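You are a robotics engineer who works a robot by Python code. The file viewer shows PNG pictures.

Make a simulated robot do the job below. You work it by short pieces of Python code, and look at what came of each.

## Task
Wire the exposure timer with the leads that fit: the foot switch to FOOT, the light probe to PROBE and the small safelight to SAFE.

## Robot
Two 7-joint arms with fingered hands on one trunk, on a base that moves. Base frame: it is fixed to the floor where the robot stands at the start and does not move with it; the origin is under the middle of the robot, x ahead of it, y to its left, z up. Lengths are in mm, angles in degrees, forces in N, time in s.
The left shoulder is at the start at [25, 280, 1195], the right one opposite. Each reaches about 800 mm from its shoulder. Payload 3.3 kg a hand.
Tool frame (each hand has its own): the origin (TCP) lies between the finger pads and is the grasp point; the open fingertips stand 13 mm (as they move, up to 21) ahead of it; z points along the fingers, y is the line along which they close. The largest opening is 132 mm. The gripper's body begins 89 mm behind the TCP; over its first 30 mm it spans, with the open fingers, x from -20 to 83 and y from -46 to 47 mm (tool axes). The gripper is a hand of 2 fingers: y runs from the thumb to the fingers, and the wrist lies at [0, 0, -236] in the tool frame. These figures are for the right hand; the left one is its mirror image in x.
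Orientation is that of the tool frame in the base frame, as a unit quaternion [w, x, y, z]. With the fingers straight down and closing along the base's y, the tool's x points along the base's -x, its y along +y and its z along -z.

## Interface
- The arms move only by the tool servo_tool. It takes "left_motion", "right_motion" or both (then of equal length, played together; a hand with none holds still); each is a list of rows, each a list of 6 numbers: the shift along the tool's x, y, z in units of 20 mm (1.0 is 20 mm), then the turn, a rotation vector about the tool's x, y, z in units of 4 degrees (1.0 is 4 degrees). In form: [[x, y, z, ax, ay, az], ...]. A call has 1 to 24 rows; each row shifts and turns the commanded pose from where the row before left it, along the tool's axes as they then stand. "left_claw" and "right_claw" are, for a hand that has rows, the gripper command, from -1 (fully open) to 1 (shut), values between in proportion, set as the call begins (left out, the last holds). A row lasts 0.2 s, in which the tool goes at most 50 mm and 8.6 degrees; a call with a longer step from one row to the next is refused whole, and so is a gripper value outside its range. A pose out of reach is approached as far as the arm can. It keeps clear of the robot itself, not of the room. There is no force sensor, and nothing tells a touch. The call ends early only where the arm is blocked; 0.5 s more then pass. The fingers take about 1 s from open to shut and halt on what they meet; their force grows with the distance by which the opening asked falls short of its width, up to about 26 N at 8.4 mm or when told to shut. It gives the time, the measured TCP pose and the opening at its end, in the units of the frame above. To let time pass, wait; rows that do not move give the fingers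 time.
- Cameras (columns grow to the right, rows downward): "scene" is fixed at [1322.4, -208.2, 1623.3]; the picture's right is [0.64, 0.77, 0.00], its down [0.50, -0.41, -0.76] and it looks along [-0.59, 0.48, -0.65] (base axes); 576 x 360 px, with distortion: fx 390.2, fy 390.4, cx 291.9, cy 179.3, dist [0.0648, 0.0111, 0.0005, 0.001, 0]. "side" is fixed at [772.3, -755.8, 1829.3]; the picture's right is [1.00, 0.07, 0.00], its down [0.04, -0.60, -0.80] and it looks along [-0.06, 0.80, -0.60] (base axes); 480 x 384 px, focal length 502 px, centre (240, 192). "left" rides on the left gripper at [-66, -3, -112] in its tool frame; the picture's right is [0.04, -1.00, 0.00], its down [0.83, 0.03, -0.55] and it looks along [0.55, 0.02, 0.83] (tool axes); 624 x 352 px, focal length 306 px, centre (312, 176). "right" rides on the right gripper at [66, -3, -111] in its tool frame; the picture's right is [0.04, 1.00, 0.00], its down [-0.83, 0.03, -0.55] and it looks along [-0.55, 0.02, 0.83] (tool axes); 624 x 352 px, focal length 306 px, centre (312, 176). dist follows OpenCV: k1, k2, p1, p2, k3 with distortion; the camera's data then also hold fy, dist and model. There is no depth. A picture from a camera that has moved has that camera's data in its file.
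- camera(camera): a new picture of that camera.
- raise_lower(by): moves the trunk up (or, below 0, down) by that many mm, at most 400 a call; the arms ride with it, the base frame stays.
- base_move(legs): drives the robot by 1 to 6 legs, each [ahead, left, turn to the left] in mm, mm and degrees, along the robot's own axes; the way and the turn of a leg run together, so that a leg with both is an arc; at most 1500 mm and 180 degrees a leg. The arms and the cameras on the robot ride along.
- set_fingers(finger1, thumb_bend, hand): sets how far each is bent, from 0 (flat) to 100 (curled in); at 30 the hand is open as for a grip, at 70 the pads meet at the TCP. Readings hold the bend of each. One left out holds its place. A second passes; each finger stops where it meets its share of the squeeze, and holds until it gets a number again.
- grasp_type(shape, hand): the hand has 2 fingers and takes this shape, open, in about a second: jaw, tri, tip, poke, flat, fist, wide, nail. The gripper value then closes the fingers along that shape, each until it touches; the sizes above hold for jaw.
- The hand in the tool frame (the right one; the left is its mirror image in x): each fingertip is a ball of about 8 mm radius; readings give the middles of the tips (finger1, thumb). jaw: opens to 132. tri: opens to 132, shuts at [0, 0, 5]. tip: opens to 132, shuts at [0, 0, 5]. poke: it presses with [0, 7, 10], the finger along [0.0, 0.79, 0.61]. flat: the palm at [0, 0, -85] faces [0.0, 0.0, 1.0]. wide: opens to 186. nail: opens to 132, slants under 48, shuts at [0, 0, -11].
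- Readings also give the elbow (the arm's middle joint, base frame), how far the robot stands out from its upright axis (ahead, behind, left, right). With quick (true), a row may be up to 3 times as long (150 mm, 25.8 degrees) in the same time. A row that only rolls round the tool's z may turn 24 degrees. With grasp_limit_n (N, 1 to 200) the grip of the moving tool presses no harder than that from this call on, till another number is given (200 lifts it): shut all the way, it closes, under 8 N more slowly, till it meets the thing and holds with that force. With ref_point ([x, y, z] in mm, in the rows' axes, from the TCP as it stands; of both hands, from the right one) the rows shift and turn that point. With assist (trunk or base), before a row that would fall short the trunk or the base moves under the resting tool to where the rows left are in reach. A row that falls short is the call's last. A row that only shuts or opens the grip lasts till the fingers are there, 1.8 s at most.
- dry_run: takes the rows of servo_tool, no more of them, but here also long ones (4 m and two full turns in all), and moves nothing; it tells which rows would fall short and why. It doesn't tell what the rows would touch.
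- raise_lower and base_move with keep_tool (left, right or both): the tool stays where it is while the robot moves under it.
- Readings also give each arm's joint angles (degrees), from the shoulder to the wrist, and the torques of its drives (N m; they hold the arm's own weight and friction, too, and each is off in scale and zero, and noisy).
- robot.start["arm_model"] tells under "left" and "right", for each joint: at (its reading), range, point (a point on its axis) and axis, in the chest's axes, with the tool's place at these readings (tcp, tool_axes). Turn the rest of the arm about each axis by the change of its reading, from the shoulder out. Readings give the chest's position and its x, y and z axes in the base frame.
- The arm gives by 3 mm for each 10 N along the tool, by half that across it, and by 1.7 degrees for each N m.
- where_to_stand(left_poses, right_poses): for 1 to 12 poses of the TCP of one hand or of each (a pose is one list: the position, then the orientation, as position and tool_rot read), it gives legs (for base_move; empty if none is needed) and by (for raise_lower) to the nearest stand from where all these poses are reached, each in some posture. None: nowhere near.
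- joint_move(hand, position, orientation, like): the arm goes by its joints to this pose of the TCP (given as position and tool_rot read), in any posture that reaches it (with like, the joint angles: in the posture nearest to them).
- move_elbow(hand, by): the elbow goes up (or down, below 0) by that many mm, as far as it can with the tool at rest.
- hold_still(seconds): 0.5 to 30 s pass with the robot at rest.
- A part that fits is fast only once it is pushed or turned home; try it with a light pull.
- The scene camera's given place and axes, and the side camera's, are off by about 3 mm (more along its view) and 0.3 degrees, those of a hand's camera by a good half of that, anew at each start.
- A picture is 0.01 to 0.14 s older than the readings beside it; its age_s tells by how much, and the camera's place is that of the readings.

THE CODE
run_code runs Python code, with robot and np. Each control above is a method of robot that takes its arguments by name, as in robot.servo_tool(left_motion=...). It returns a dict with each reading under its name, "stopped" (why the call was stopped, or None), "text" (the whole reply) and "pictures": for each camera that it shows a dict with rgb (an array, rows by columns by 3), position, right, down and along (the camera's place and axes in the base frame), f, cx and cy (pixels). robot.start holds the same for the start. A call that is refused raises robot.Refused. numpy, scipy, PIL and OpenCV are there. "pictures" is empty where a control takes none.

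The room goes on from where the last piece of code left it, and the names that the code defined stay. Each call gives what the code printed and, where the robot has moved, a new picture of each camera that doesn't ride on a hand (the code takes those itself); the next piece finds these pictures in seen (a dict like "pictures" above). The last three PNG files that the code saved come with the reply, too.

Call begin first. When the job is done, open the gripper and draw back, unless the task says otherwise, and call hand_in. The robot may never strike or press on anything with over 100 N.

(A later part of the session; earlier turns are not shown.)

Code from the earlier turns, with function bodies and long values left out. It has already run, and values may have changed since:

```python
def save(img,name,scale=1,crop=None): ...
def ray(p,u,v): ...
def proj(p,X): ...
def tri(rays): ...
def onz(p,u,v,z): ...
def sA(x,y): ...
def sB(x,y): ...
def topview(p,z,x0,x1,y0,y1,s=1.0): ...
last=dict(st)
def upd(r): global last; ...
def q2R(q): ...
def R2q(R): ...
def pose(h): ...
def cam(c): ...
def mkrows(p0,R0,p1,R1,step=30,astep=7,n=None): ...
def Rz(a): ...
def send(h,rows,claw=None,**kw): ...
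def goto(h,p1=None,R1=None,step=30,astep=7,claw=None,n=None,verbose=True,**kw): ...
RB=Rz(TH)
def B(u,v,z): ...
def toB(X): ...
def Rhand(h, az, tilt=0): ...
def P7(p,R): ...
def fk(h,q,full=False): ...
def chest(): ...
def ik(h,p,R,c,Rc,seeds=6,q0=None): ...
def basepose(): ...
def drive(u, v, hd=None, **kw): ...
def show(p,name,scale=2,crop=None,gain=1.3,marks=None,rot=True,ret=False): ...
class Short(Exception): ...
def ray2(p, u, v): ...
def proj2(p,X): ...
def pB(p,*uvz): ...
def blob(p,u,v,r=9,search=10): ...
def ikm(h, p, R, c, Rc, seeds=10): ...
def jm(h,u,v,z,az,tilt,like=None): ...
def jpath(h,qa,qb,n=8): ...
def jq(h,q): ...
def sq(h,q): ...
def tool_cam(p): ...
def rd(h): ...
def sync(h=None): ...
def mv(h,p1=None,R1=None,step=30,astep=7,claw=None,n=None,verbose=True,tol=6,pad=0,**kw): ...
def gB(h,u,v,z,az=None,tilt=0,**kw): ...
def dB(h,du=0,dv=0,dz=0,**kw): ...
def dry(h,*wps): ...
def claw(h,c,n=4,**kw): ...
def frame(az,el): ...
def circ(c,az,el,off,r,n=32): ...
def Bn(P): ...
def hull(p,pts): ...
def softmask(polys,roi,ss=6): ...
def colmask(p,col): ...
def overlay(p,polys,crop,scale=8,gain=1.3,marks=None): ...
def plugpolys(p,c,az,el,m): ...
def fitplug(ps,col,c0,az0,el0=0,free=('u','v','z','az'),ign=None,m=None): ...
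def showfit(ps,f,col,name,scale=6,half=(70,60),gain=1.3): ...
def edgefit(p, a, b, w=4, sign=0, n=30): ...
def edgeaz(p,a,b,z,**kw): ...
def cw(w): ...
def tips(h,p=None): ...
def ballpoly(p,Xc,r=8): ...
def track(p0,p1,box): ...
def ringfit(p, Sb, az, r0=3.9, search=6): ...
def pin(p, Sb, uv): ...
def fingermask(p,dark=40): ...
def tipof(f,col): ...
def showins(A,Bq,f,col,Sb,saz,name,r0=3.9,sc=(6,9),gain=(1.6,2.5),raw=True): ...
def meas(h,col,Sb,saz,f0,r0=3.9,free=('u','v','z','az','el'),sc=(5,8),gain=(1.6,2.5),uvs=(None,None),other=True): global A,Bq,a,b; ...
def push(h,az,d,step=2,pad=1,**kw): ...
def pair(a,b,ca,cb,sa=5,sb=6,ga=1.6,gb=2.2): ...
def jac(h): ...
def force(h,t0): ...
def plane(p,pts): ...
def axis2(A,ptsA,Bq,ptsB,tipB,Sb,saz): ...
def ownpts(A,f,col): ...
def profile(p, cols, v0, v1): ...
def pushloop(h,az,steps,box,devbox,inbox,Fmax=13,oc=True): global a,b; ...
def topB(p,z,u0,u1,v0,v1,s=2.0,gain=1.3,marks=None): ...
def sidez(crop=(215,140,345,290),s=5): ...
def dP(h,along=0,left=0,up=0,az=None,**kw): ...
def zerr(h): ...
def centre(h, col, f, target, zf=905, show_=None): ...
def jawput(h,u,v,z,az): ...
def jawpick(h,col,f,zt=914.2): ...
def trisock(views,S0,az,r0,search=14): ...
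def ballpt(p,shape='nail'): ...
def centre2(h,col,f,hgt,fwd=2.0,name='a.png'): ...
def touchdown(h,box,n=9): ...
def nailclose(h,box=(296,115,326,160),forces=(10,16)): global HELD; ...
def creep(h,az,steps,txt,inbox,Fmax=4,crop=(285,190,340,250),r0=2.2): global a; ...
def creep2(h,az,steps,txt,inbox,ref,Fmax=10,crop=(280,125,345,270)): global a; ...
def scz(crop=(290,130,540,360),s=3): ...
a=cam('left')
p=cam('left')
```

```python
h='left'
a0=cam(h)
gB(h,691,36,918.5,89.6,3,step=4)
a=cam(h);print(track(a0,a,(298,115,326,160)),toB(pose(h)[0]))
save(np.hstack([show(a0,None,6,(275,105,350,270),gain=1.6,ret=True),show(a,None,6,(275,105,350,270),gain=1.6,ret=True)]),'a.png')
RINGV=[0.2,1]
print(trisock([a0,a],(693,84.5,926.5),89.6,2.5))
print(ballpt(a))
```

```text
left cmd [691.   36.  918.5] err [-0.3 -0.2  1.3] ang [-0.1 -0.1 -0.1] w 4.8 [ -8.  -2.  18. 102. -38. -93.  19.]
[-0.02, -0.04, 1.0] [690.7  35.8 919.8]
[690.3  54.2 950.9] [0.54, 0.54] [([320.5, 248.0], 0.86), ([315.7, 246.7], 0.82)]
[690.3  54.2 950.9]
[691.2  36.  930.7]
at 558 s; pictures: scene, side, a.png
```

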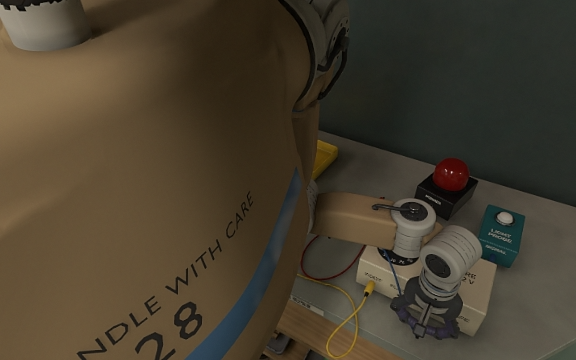

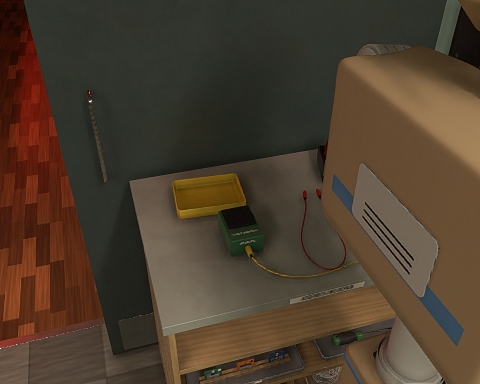

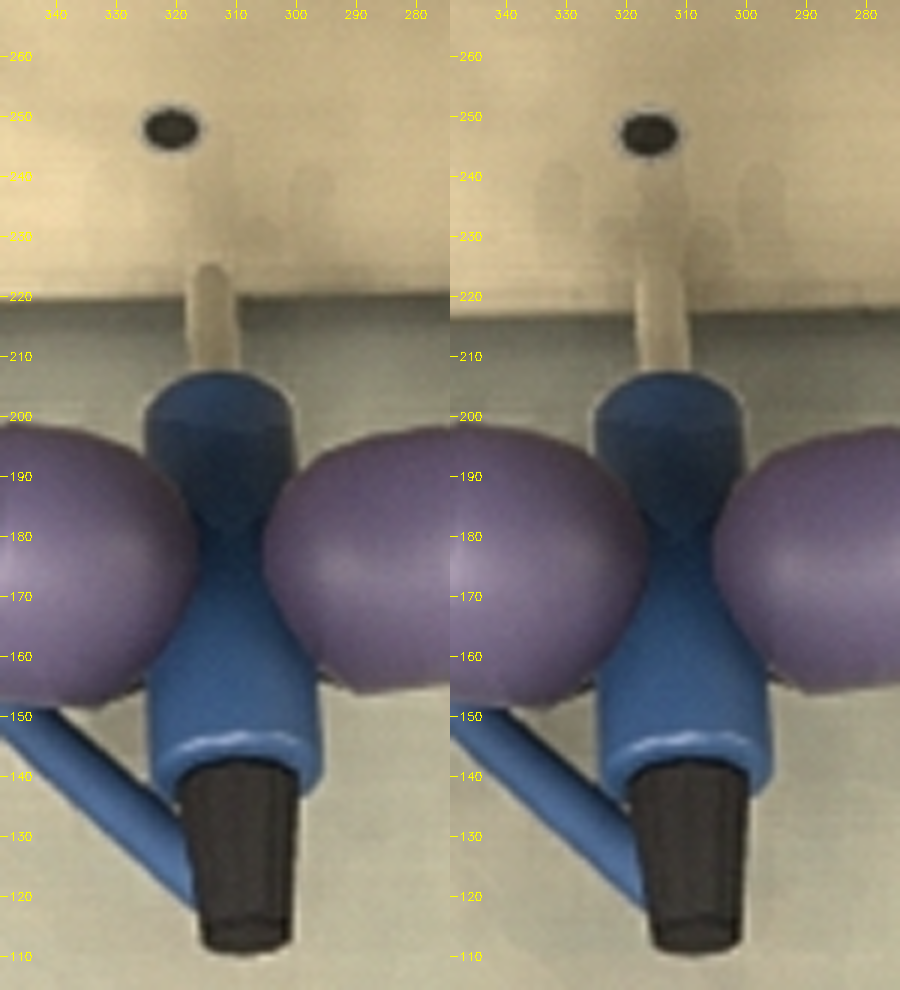

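```python
def onv(p,uv,v=84.5):
    o,d=ray2(p,*uv);o=toB(o);d=RB.T@d;return o+d*(v-o[1])/d[1]
print('sock',onv(a,(315.7,246.7)))
push(h,89.6,9,step=3);a=cam(h)
uv,s=ringfit(a,onv(a,(315.5,238)),89.6,2.5,10);print(uv,s,onv(a,uv),ballpt(a))
f=fitplug([a],'b',(691,47,927),89.6,free=('u','v','az'));print(f)
show(a,'a.png',8,(280,185,350,260),gain=1.5)
```

```text
sock [691.2  84.5 924.6]
left cmd [691.1  45.  918.5] err [ 0.5 -0.   0.5] ang [-0.1 -0.1 -0.1] w 4.8 [ -8.  -2.  20. 101. -39. -93.  17.]
[314.9 234.5] 0.8705137968063354 [689.9  84.5 926.3] [690.   45.8 931.6]
{'u': 689.5, 'v': 46.28, 'z': 927.0, 'az': 87.64, 'el': 0.0, 'r': 5.2, 'L': 29.0}
at 560 s; pictures: scene, side, a.png
```

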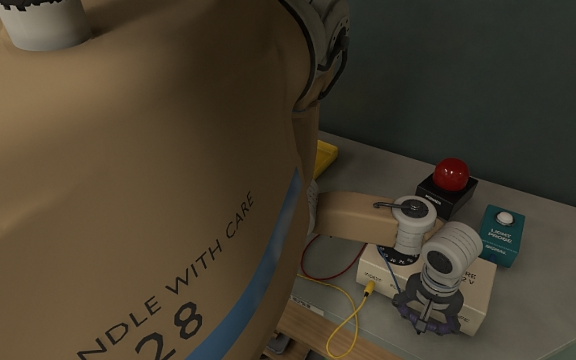

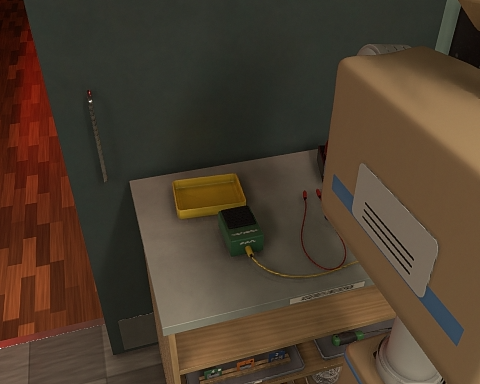

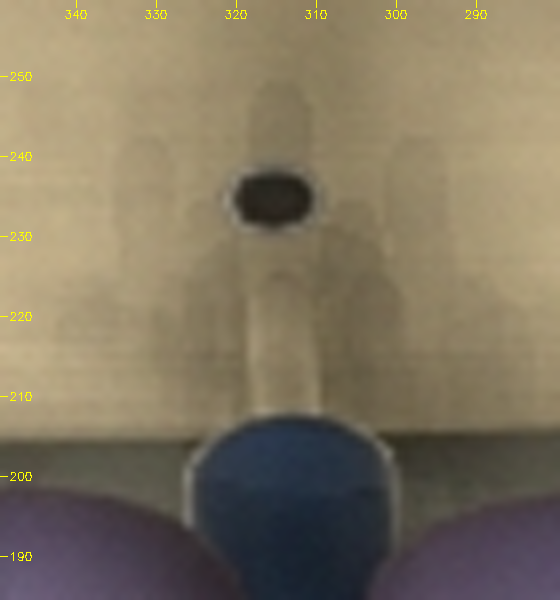

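```python
tq0=np.array(last['left_joint torques']);a0=a
show(a,'b.png',2)
box=creep(h,89.6,[3,2,1.5,1.5,1.5],(272,258,372,290),(298,115,326,160),Fmax=4)
```

```text
[691.1  48.  918.5] [690.   49.  919.6] face step [1.22, -5.01, 0.97] in hand [-0.02, -0.01, 1.0] F [ 1.3  0.8 -1. ] w 4.8
[691.1  50.  918.5] [689.1  49.9 920.1] face step [-3.45, -3.5, 0.91] in hand [-0.03, -0.01, 1.0] F [ 1.5 -0.2 -2.1] w 4.8
[691.1  51.5 918.5] [691.2  52.7 919.1] face step [2.67, -2.09, 0.97] in hand [-0.02, -0.02, 1.0] F [ 1.2  0.5 -1.4] w 4.8
[691.1  53.  918.5] [690.7  54.3 920.3] face step [0.52, -3.14, 0.96] in hand [-0.04, 0.01, 1.0] F [ 2.9  1.6 -4.2] w 4.8
[691.1  54.5 918.5] [690.5  54.5 920.7] face step [-0.47, -1.28, 0.95] in hand [-0.04, 0.08, 0.99] F [ 1.9  2.2 -2.2] w 5.0
at 564 s; pictures: scene, side, b.png, a.png
```

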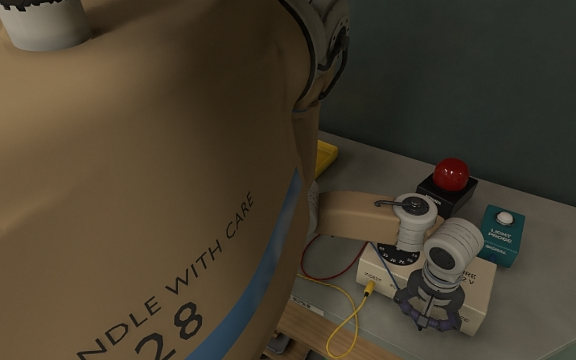

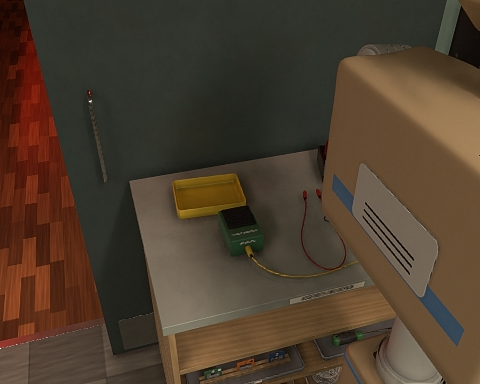

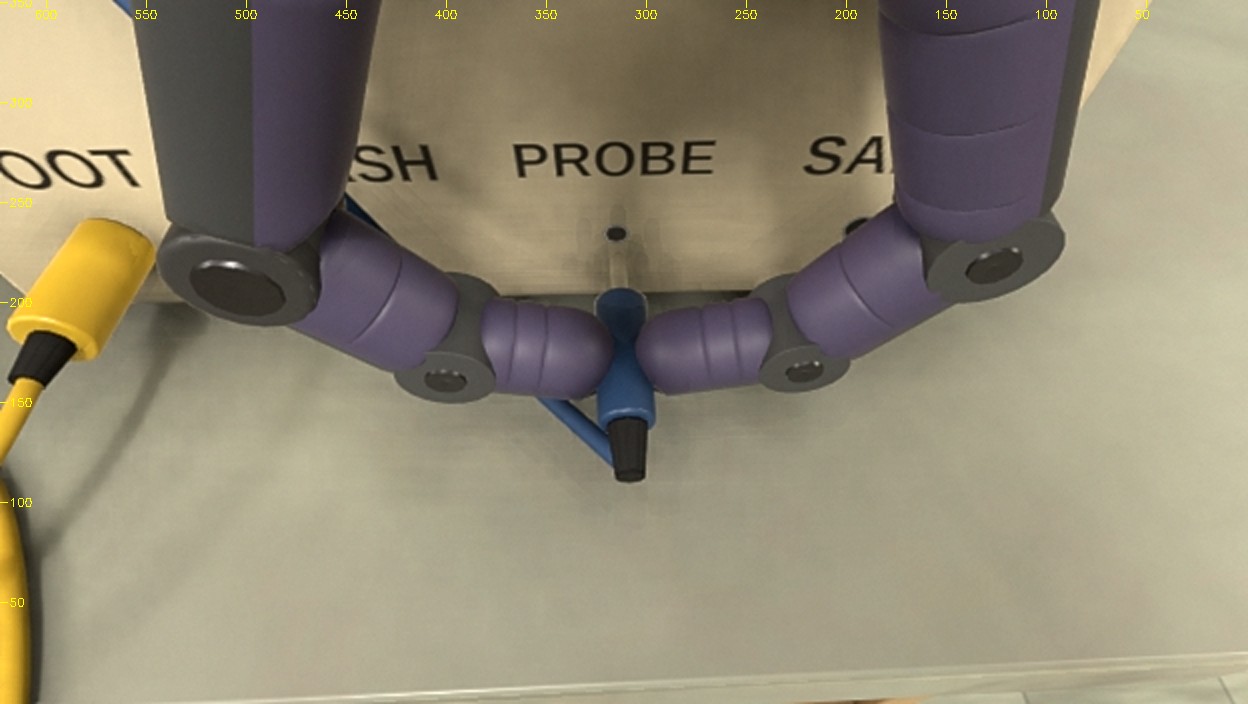

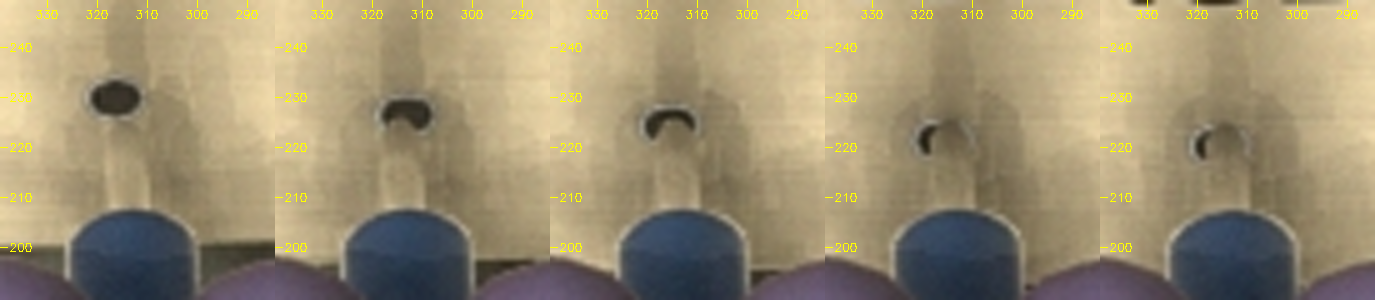

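```python
dB(h,-0.4,0,0,verbose=False)
box=creep(h,89.6,[1.5,1.5,1.5,1.5,1.5],box,(298,115,326,160),Fmax=8)
```

```text
[690.7  56.  918.5] [690.8  54.8 920.4] face step [-3.52, -2.34, 0.93] in hand [0.27, 0.0, 0.97] F [-0.1  3.  -0.2] w 4.5
[690.8  57.5 918.5] [690.8  57.8 920.4] face step [0.44, -3.45, 0.92] in hand [0.48, 0.33, 0.95] F [ 1.4  2.5 -1.8] w 4.4
[690.8  59.  918.5] [690.8  58.6 919.8] face step [1.16, -1.76, 0.97] in hand [0.17, 0.12, 0.98] F [ 2.5  3.5 -0. ] w 4.1
[690.8  60.5 918.5] [691.1  59.9 918.8] face step [-0.08, -2.19, 0.97] in hand [0.33, -0.35, 0.96] F [ 1.4  2.4 -0.2] w 4.1
[690.8  62.  918.5] [690.   61.1 920. ] face step [-0.08, -2.28, 0.97] in hand [0.31, -0.08, 0.97] F [ 3.6  3.6 -3.4] w 4.1
at 568 s; pictures: scene, side, a.png
```

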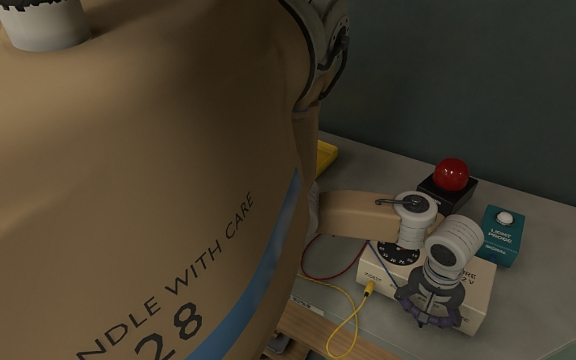

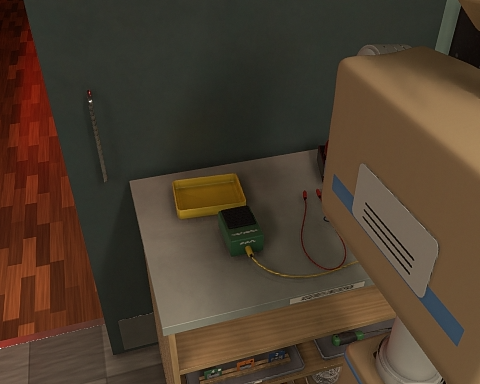

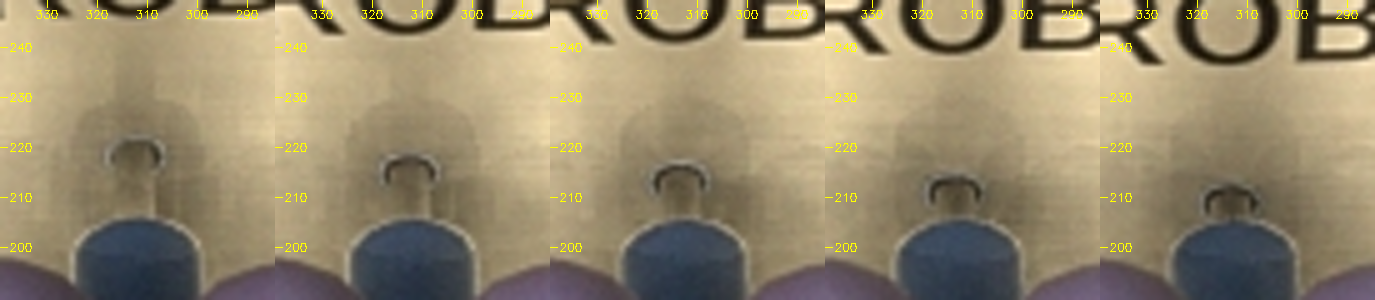

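```python
box=creep2(h,89.6,[1.5,1.5,1.5,1.5,1.2,1.2,1.2,1.2],box,(298,115,326,160),None,Fmax=11.5,crop=(280,105,345,250))
```

```text
[690.8  63.5 918.5] [691.5  60.4 919.3] face step [-0.12, -1.11, 0.99] in hand [0.34, -0.12, 0.97] F [ 2.1  4.6 -0.4] w 4.1 ref None
[690.8  65.  918.5] [690.9  62.2 921.5] face step [-0.6, -2.16, 0.97] in hand [0.58, -0.2, 0.96] F [0.1 4.8 1.2] w 4.0 ref None
[690.8  66.5 918.5] [690.3  62.7 921.6] face step [0.23, -1.11, 0.99] in hand [0.32, -0.79, 0.96] F [ 1.5  7.5 -2.1] w 4.0 ref None
[690.8  68.  918.5] [691.1  64.  919.4] face step [-0.04, -2.03, 0.99] in hand [0.3, -1.28, 0.96] F [ 1.4  9.  -0.5] w 4.0 ref None
[690.8  69.2 918.5] [690.8  66.5 919.9] face step [0.09, -4.37, 0.93] in hand [0.19, -1.84, 0.97] F [ 2.2  7.6 -0.2] w 4.0 ref None
[690.8  70.4 918.5] [690.7  67.8 919.9] face step [-0.16, -2.21, 0.97] in hand [0.21, -1.92, 0.97] F [ 3.2  8.6 -2.5] w 4.0 ref None
[690.8  71.6 918.5] [690.8  67.9 919.9] face step [0.0, -0.19, 0.99] in hand [0.2, -1.9, 0.97] F [ 2.7  7.7 -3.8] w 4.0 ref None
[690.9  72.8 918.5] [691.3  68.6 919.8] face step [-0.12, -0.95, 1.0] in hand [0.25, -1.95, 0.97] F [ 1.7  8.6 -1.1] w 4.0 ref None
at 574 s; pictures: scene, side, a.png
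```

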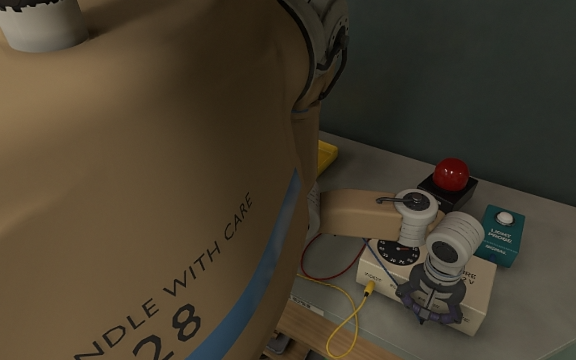

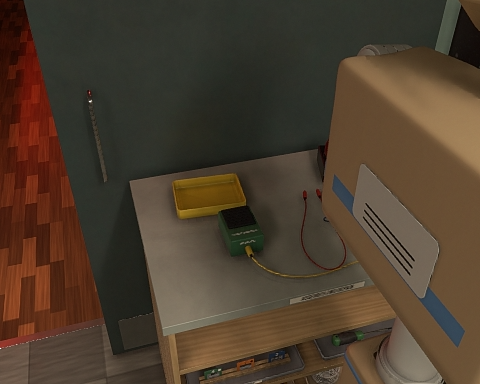

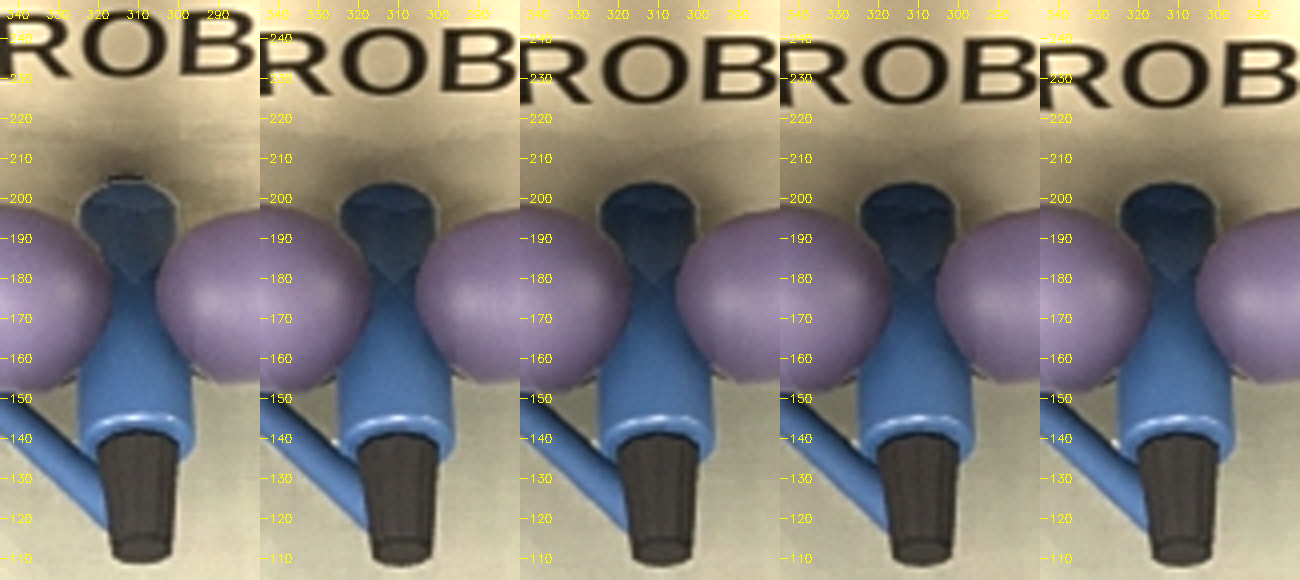

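```python
box=creep2(h,89.6,[1,1,1,1,1],box,(298,115,326,160),None,Fmax=11.5,crop=(280,105,345,250))
show(a,'b.png',2)
```

```text
[690.9  73.8 918.5] [691.2  68.6 919.8] face step [-0.01, -0.05, 1.0] in hand [0.28, -1.96, 0.96] F [ 1.9  9.2 -2.1] w 4.0 ref None
[690.9  74.8 918.5] [691.2  68.8 920. ] face step [-0.23, -0.79, 0.98] in hand [0.3, -2.37, 0.95] F [ 3.5 13.3 -3.3] w 3.8 ref None
at 575 s; pictures: scene, side, a.png, b.png
```

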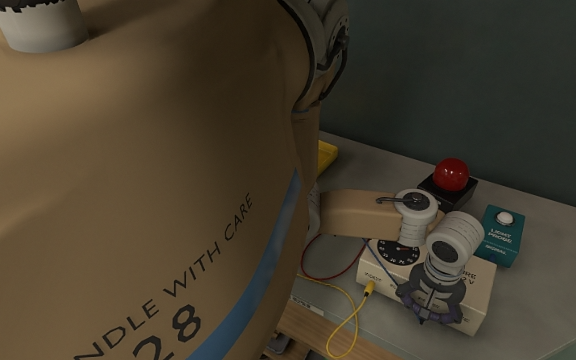

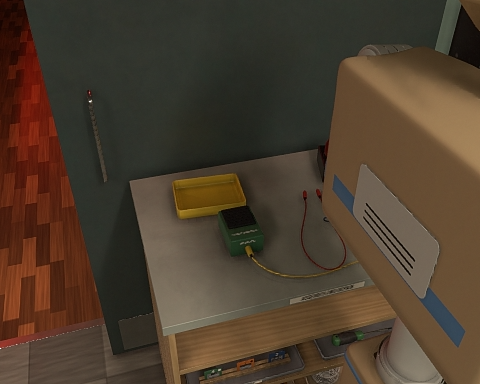

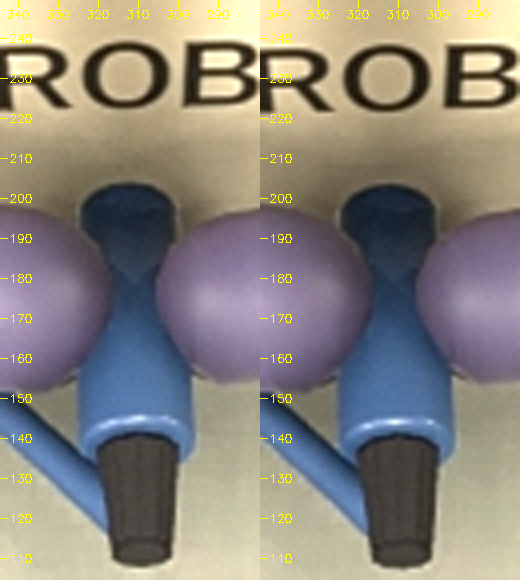

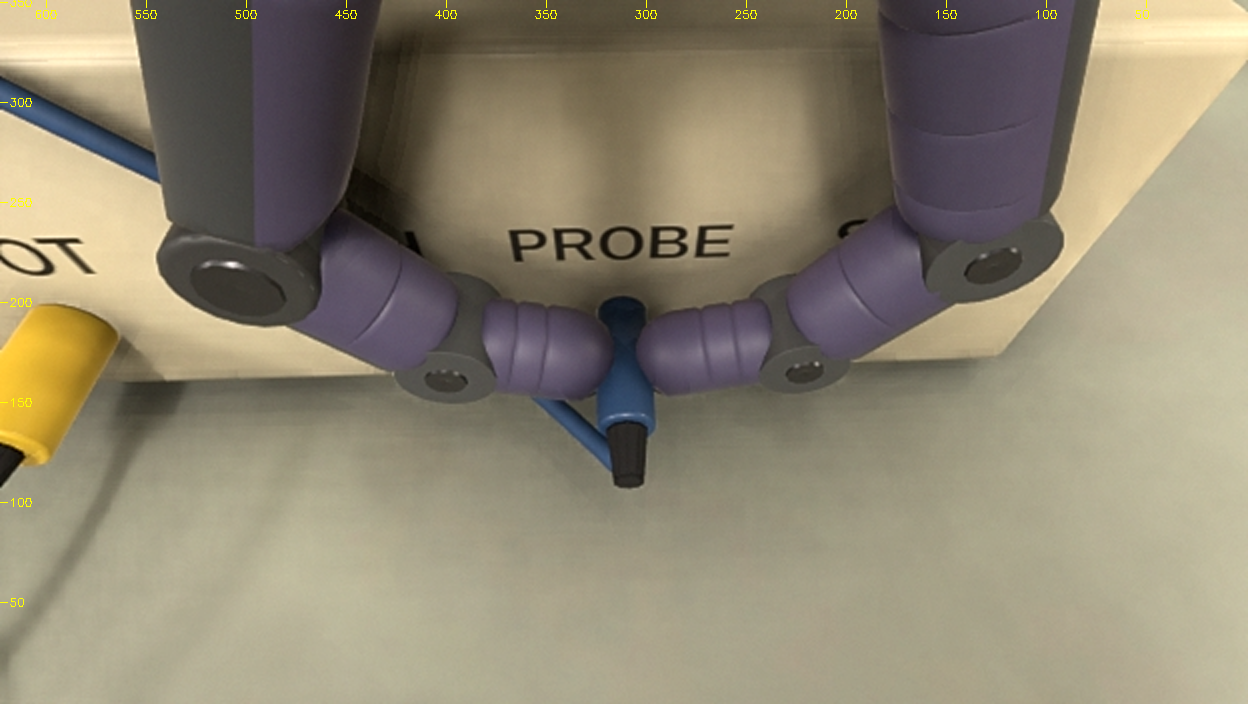

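```python
push(h,89.6,-6,step=2)
claw(h,cw(22),n=5);a1=cam(h)
dB(h,0,-3,14,step=3);a2=cam(h)
save(np.vstack([show(a1,None,1.6,ret=True),show(a2,None,1.6,ret=True)]),'a.png')
```

```text
left cmd [690.8  68.8 918.5] err [ 0.2 -0.1  1.5] ang [ 0.2 -0.3 -0.2] w 4.1 [ -6.  -2.  25. 101. -40. -93.  13.]
left w 23.6 [[0.4, 19.1, -11.4], [-0.2, -20.1, -11.4]] [69.0, 53.0]
left cmd [690.8  65.8 932.5] err [ 0.  -0.1  1.1] ang [-0.1 -0.1 -0.3] w 22.4 [ -6.  -5.  27. 104. -40. -96.  11.]
at 580 s; pictures: scene, side, a.png
```

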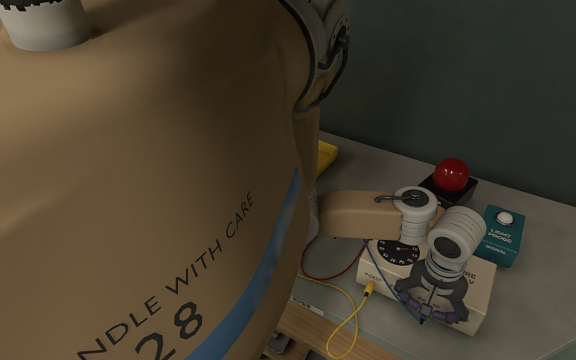

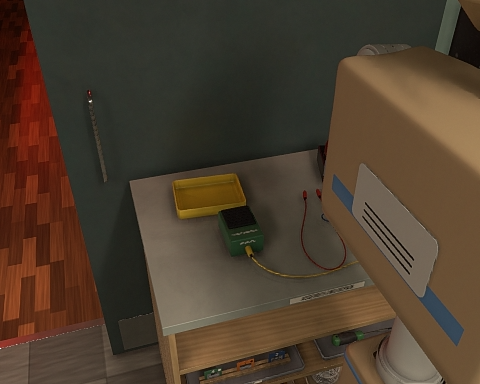

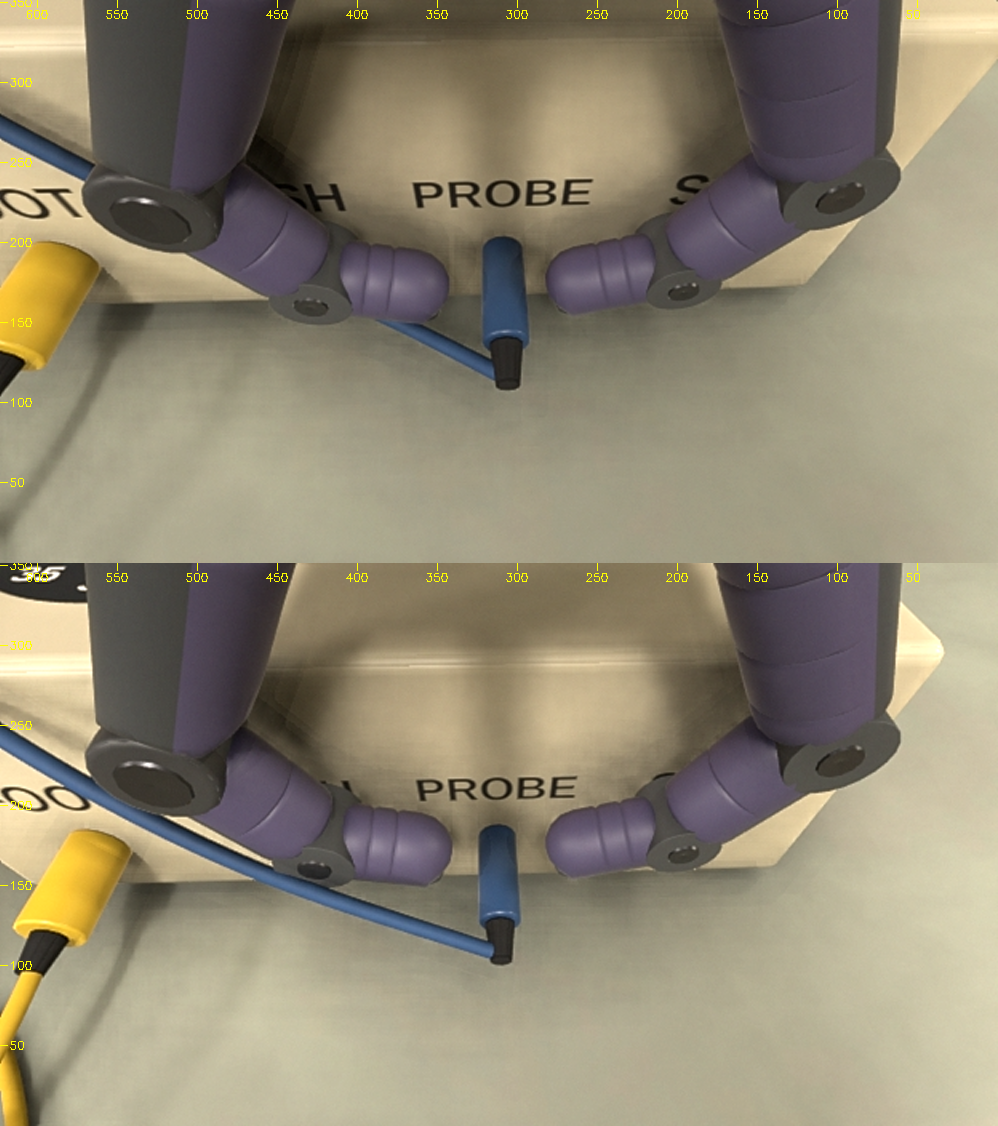

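```python
dB(h,2,1,15,step=3);a1=cam(h)
dB(h,0,0,15,step=3);a2=cam(h)
save(np.vstack([show(a1,None,1.6,ret=True),show(a2,None,1.6,ret=True)]),'a.png')
save(scz((330,200,510,360),5),'b.png')
```

```text
left cmd [692.8  66.8 947.5] err [ 0.2 -0.6  1.8] ang [-0.1 -0.1 -0.1] w 22.4 [  -4.   -7.   30.  107.  -40. -100.    8.]
left cmd [692.8  66.8 962.5] err [2.5 0.5 2. ] ang [-0.1 -0.2 -0.3] w 22.4 [  -3.   -9.   32.  110.  -40. -103.    5.]
at 582 s; pictures: scene, side, a.png, b.png
```

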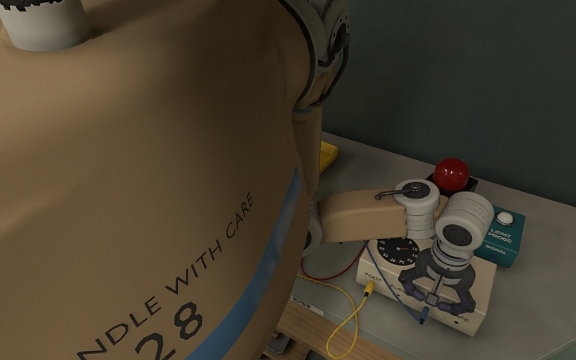

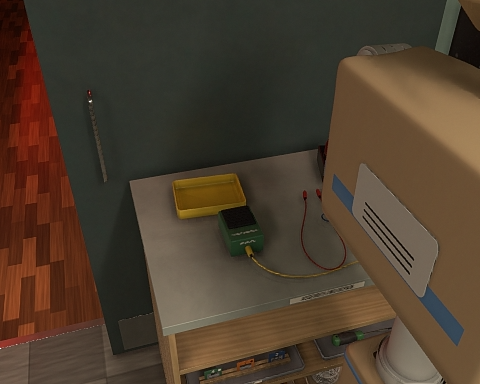

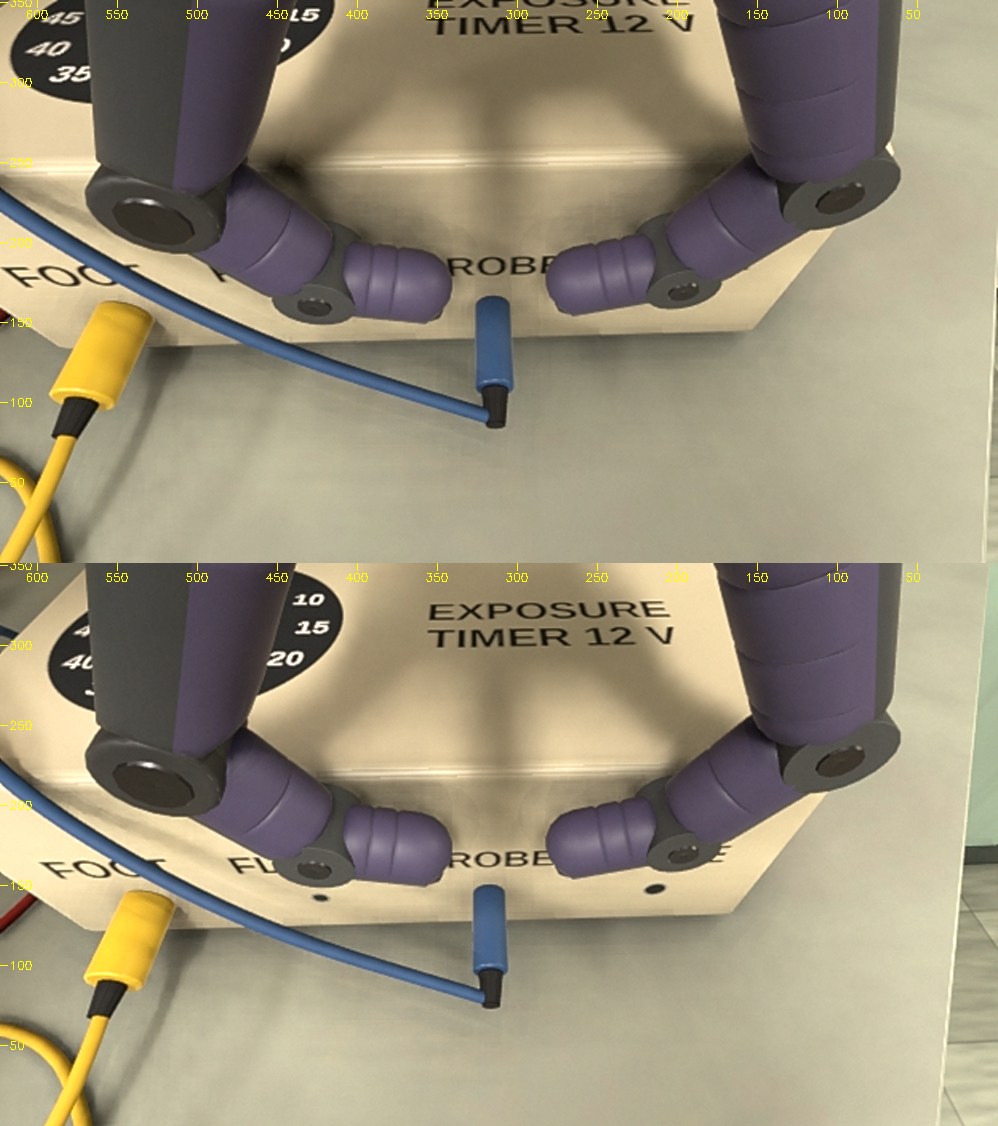

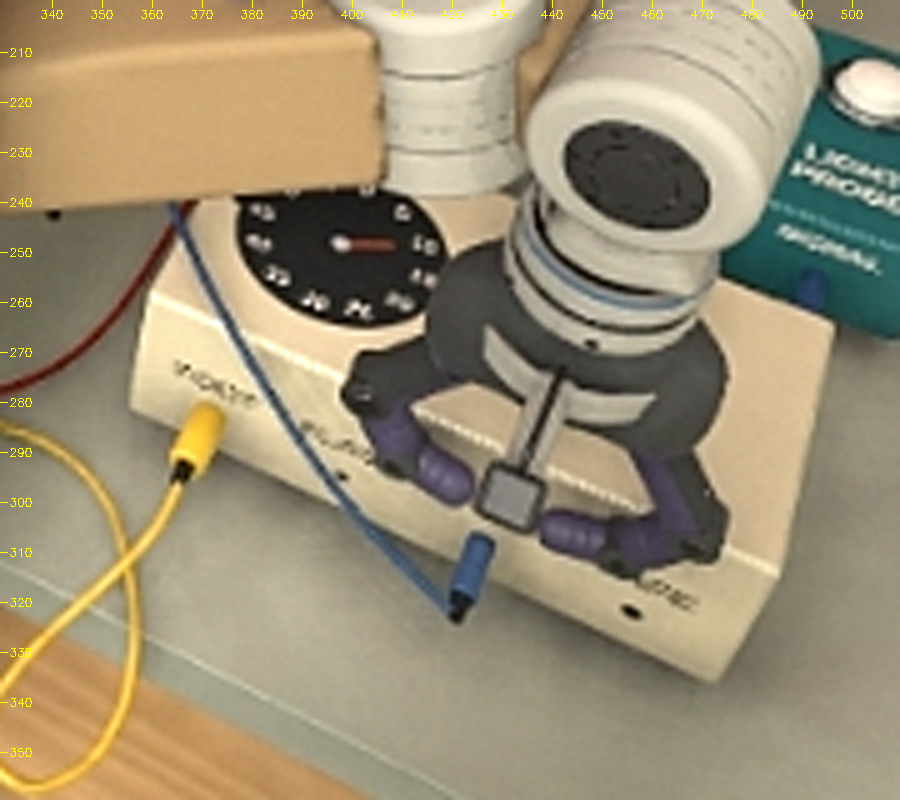

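```python
dry(h,(695,72,1010,89.6,12),(680,96,1015,170,0))
dry(h,(695,72,1010,89.6,12),(700,96,1015,10,10))
dry(h,(695,72,1010,89.6,12),(700,105,1015,20,15))
print(last['left_joint angles'] if 'left_joint angles' in last else [k for k in last])
```

```text
7 every row is in reach
left fingertips at the last pose, as now bent (base frame): [[1144.0, 300.0, 1028.0], [1151.0, 262.0, 1028.0]]
7 every row is in reach
left fingertips at the last pose, as now bent (base frame): [[1174.0, 272.0, 1027.0], [1154.0, 305.0, 1027.0]]
6 every row is in reach
left fingertips at the last pose, as now bent (base frame): [[1173.0, 281.0, 1027.0], [1147.0, 311.0, 1027.0]]
[-3.3, -9.2, 31.5, 109.7, -39.5, -103.1, 4.9]
at 582 s; pictures: scene, side
```

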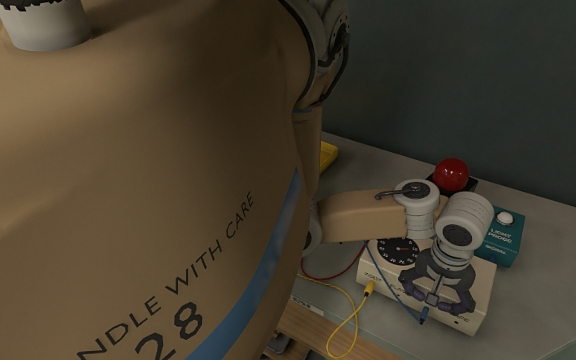

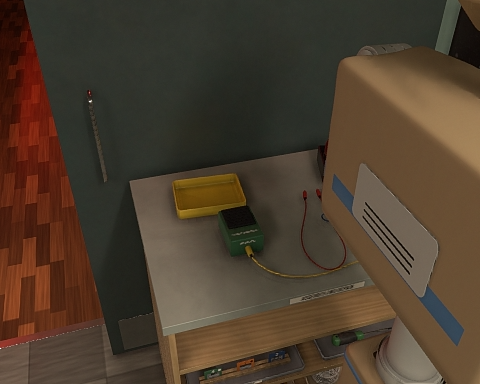

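```python
gB(h,695,70,1010,89.6,12,step=12)
claw(h,cw(80),grasp_limit_n=200)
gB(h,680,95,1015,170,0,step=15)
p=cam(h);print(toB(p['position']))
show(p,'a.png',2)
uv=pB(p,691,80,926);show(p,'b.png',8,(uv[0]-60,uv[1]-45,uv[0]+60,uv[1]+45),gain=1.3)
```

```text
left cmd [ 695.   70. 1010.] err [-1.7  0.9  2.1] ang [-0.2 -0.1 -0.2] w 22.4 [  -4.   -7.   23.  119.  -42. -113.   14.]
left w 80.5 [[0.2, 48.4, 4.7], [-0.1, -49.4, 4.9]] [46.0, 46.0]
left cmd [ 680.   95. 1015.] err [-1.2 -1.1  2.5] ang [-0.   0.3 -0. ] w 80.5 [  -1.  -10.   36.  120.  -18. -115.   59.]
[ 741.4   79.7 1126.9]
at 588 s; pictures: scene, side, a.png, b.png
```

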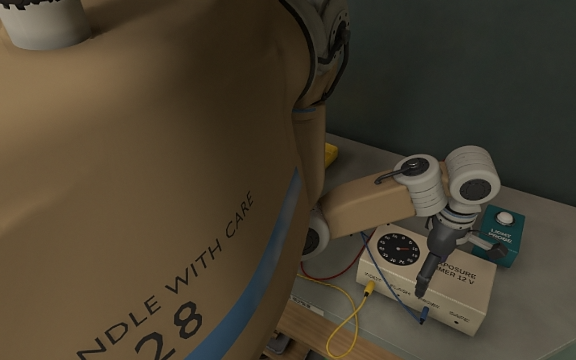

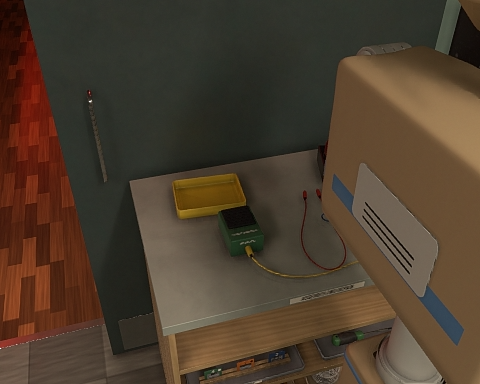

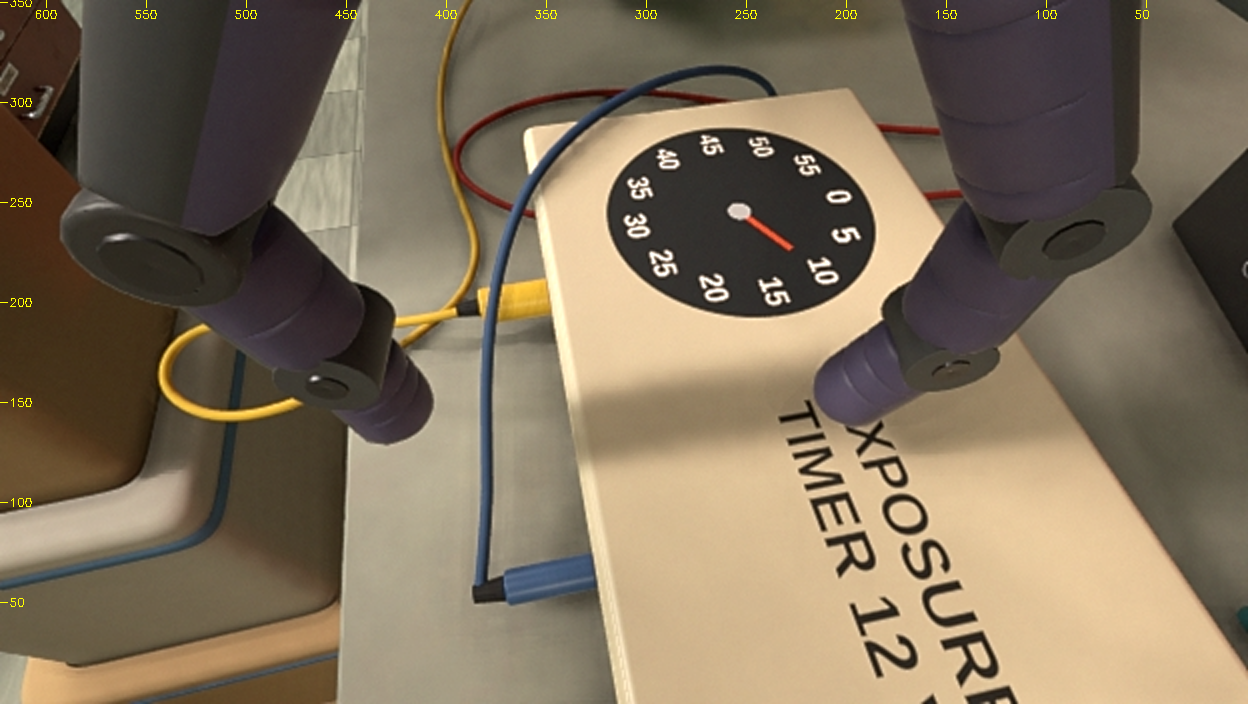

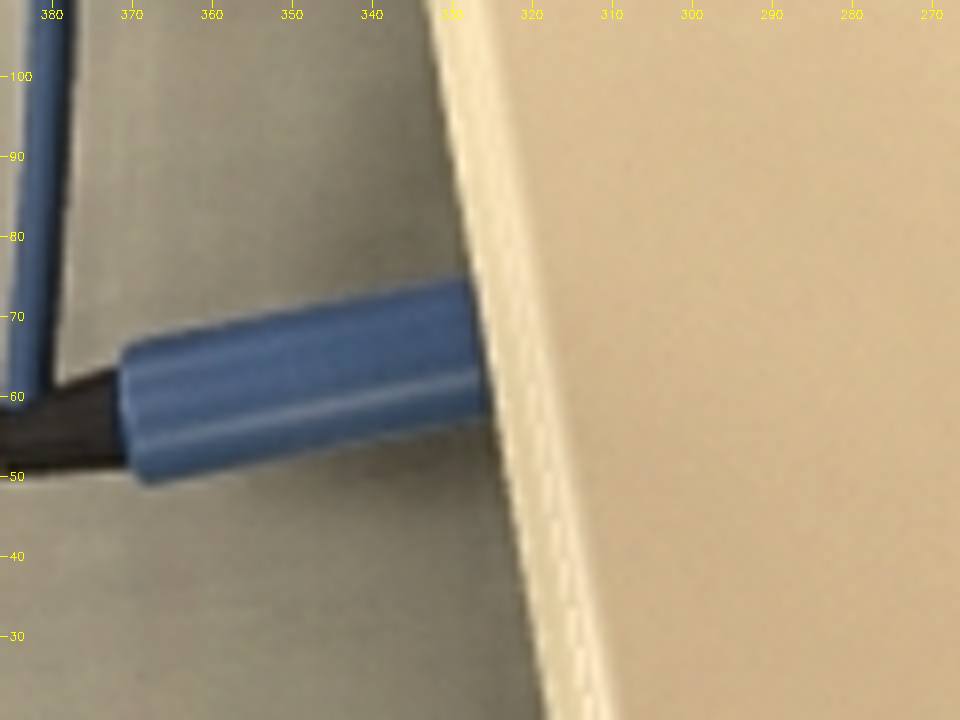

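```python
dB(h,0,-7,0,step=7)
p=cam(h);print(toB(p['position']))
uv=pB(p,691,80,926);i1=show(p,None,7,(uv[0]-40,uv[1]-40,uv[0]+60,uv[1]+40),gain=1.3,ret=True)
uv=pB(p,581,80,926);i2=show(p,None,7,(uv[0]-40,uv[1]-40,uv[0]+60,uv[1]+40),gain=1.3,ret=True)
save(np.hstack([i1,i2]),'a.png')
```

```text
left cmd [ 680.   88. 1015.] err [-0.5 -0.2  2.5] ang [-0.1  0.1 -0.3] w 80.5 [  -2.  -10.   34.  120.  -18. -115.   61.]
[ 743.5   71.8 1128.6]
at 589 s; pictures: scene, side, a.png
```

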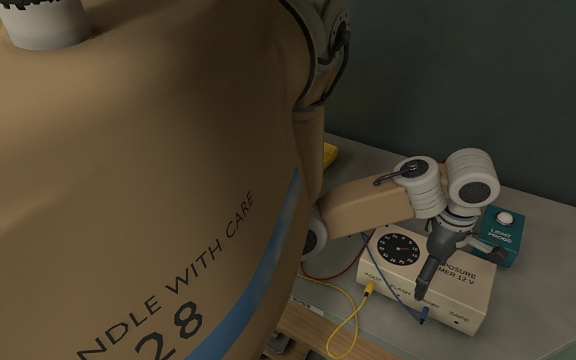

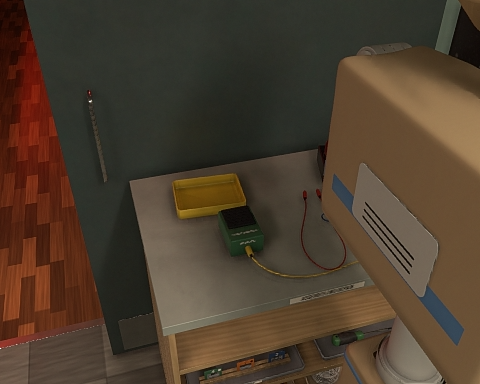

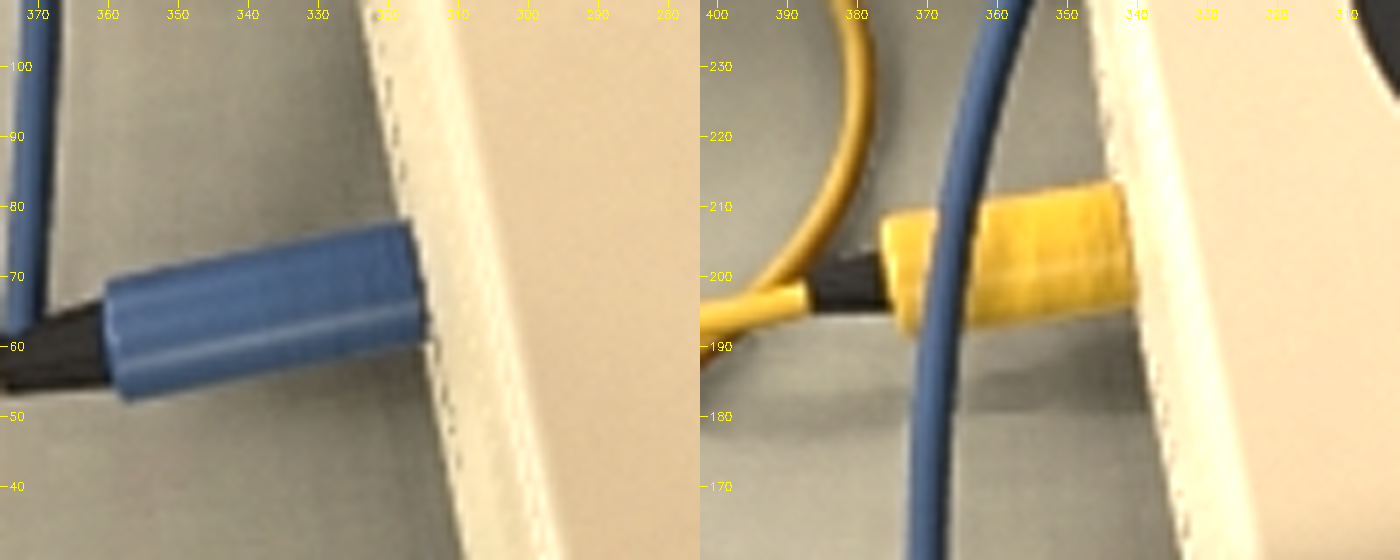

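```python
dry(h,(670,130,1030,130,10),(600,220,1045,85,25),(540,270,1030,78,15))
print({k:last[k] for k in last if 'chest' in k or 'elbow' in k})
```

```text
9 left hand would fall short: row 1, 2, 3, 4, 5 (row 1: joint 6 at its end (1 is at the shoulder); short by 8.0 mm and 6.0 degrees; another posture of the arm reaches the last pose; with assist the robot looks for a place from which the rows are in reach)
left fingertips at the last pose, as now bent (base frame): [[1001.0, 402.0, 1026.0], [905.0, 387.0, 1026.0]]
{'left_elbow': [997.0, 68.1, 1173.9], 'right_elbow': [1473.1, -411.2, 1510.1], 'chest position': [1062.5, -172.8, 1461.7], 'chest axes': [[0.9257, 0.3783, -0.0024], [-0.3783, 0.9257, -0.0002], [0.0022, 0.0011, 1.0]]}
at 589 s; pictures: scene, side
```

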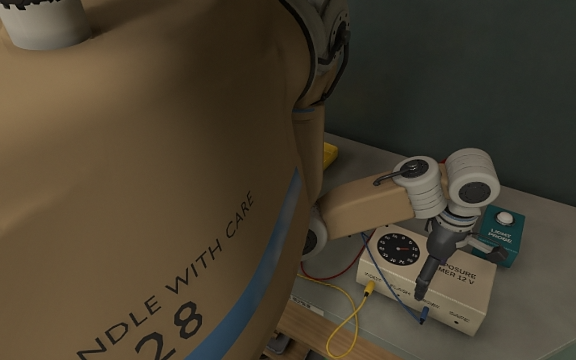

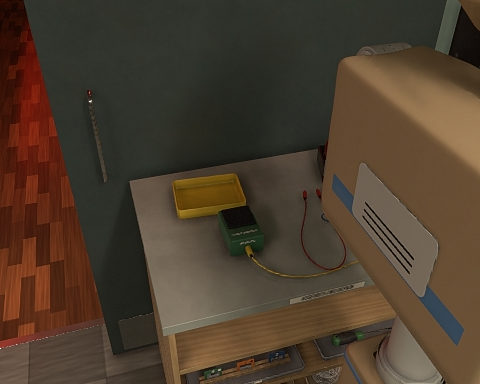

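```python
dry(h,(695,90,1015,120,8),(690,120,1020,85,20),(640,200,1035,80,28),(540,270,1030,78,20))
dry(h,(695,70,1010,89.6,12),(690,120,1020,85,22),(640,200,1035,80,28),(540,270,1030,78,20))
```

```text
12 left hand would fall short: row 2, 3, 4 (row 2: joint 6 at its end (1 is at the shoulder); short by 1.0 mm and 3.0 degrees; another posture of the arm reaches the last pose; with assist the robot looks for a place from which the rows are in reach)
left fingertips at the last pose, as now bent (base frame): [[1001.0, 402.0, 1026.0], [905.0, 387.0, 1026.0]]
12 every row is in reach
left fingertips at the last pose, as now bent (base frame): [[1001.0, 403.0, 1026.0], [905.0, 387.0, 1026.0]]
at 589 s; pictures: scene, side
```

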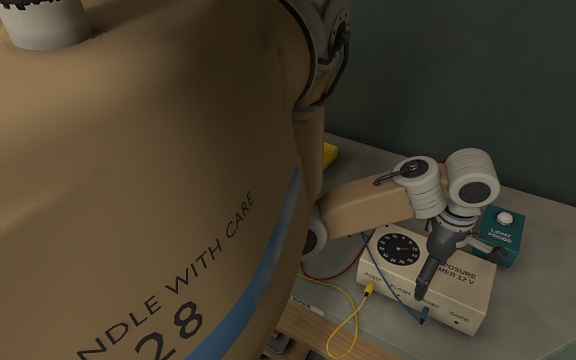

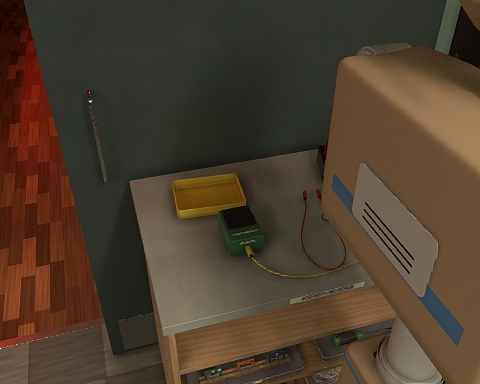

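```python
gB(h,695,70,1010,89.6,12,step=15)
gB(h,690,120,1020,85,22,step=20)
gB(h,640,200,1035,80,28,step=20);s1=cam(h)
gB(h,560,270,1030,78,20,step=20);s2=cam(h)
show(s1,'a.png',2);show(s2,'b.png',2)
```

```text
left cmd [ 695.   70. 1010.] err [-2.2  1.   3.2] ang [ 0.1  0.1 -0.2] w 80.5 [  -5.   -5.   21.  119.  -39. -113.   14.]
left cmd [ 690.  120. 1020.] err [-1.8  1.2  1.3] ang [-0.   0.1 -0.1] w 80.5 [  -8.    3.   19.  120.  -45. -111.   19.]
left cmd [ 640.  200. 1035.] err [-1.7 -2.   0.4] ang [ 0.  -0.  -0.1] w 80.5 [ -18.    6.   32.  128.  -45. -100.    5.]
left cmd [ 560.  270. 1030.] err [-2.1 -0.9  0.9] ang [-0.2 -0.2 -0.1] w 80.5 [ -1. -11.  75. 125. -27. -95. -62.]
at 597 s; pictures: scene, side, a.png, b.png
```

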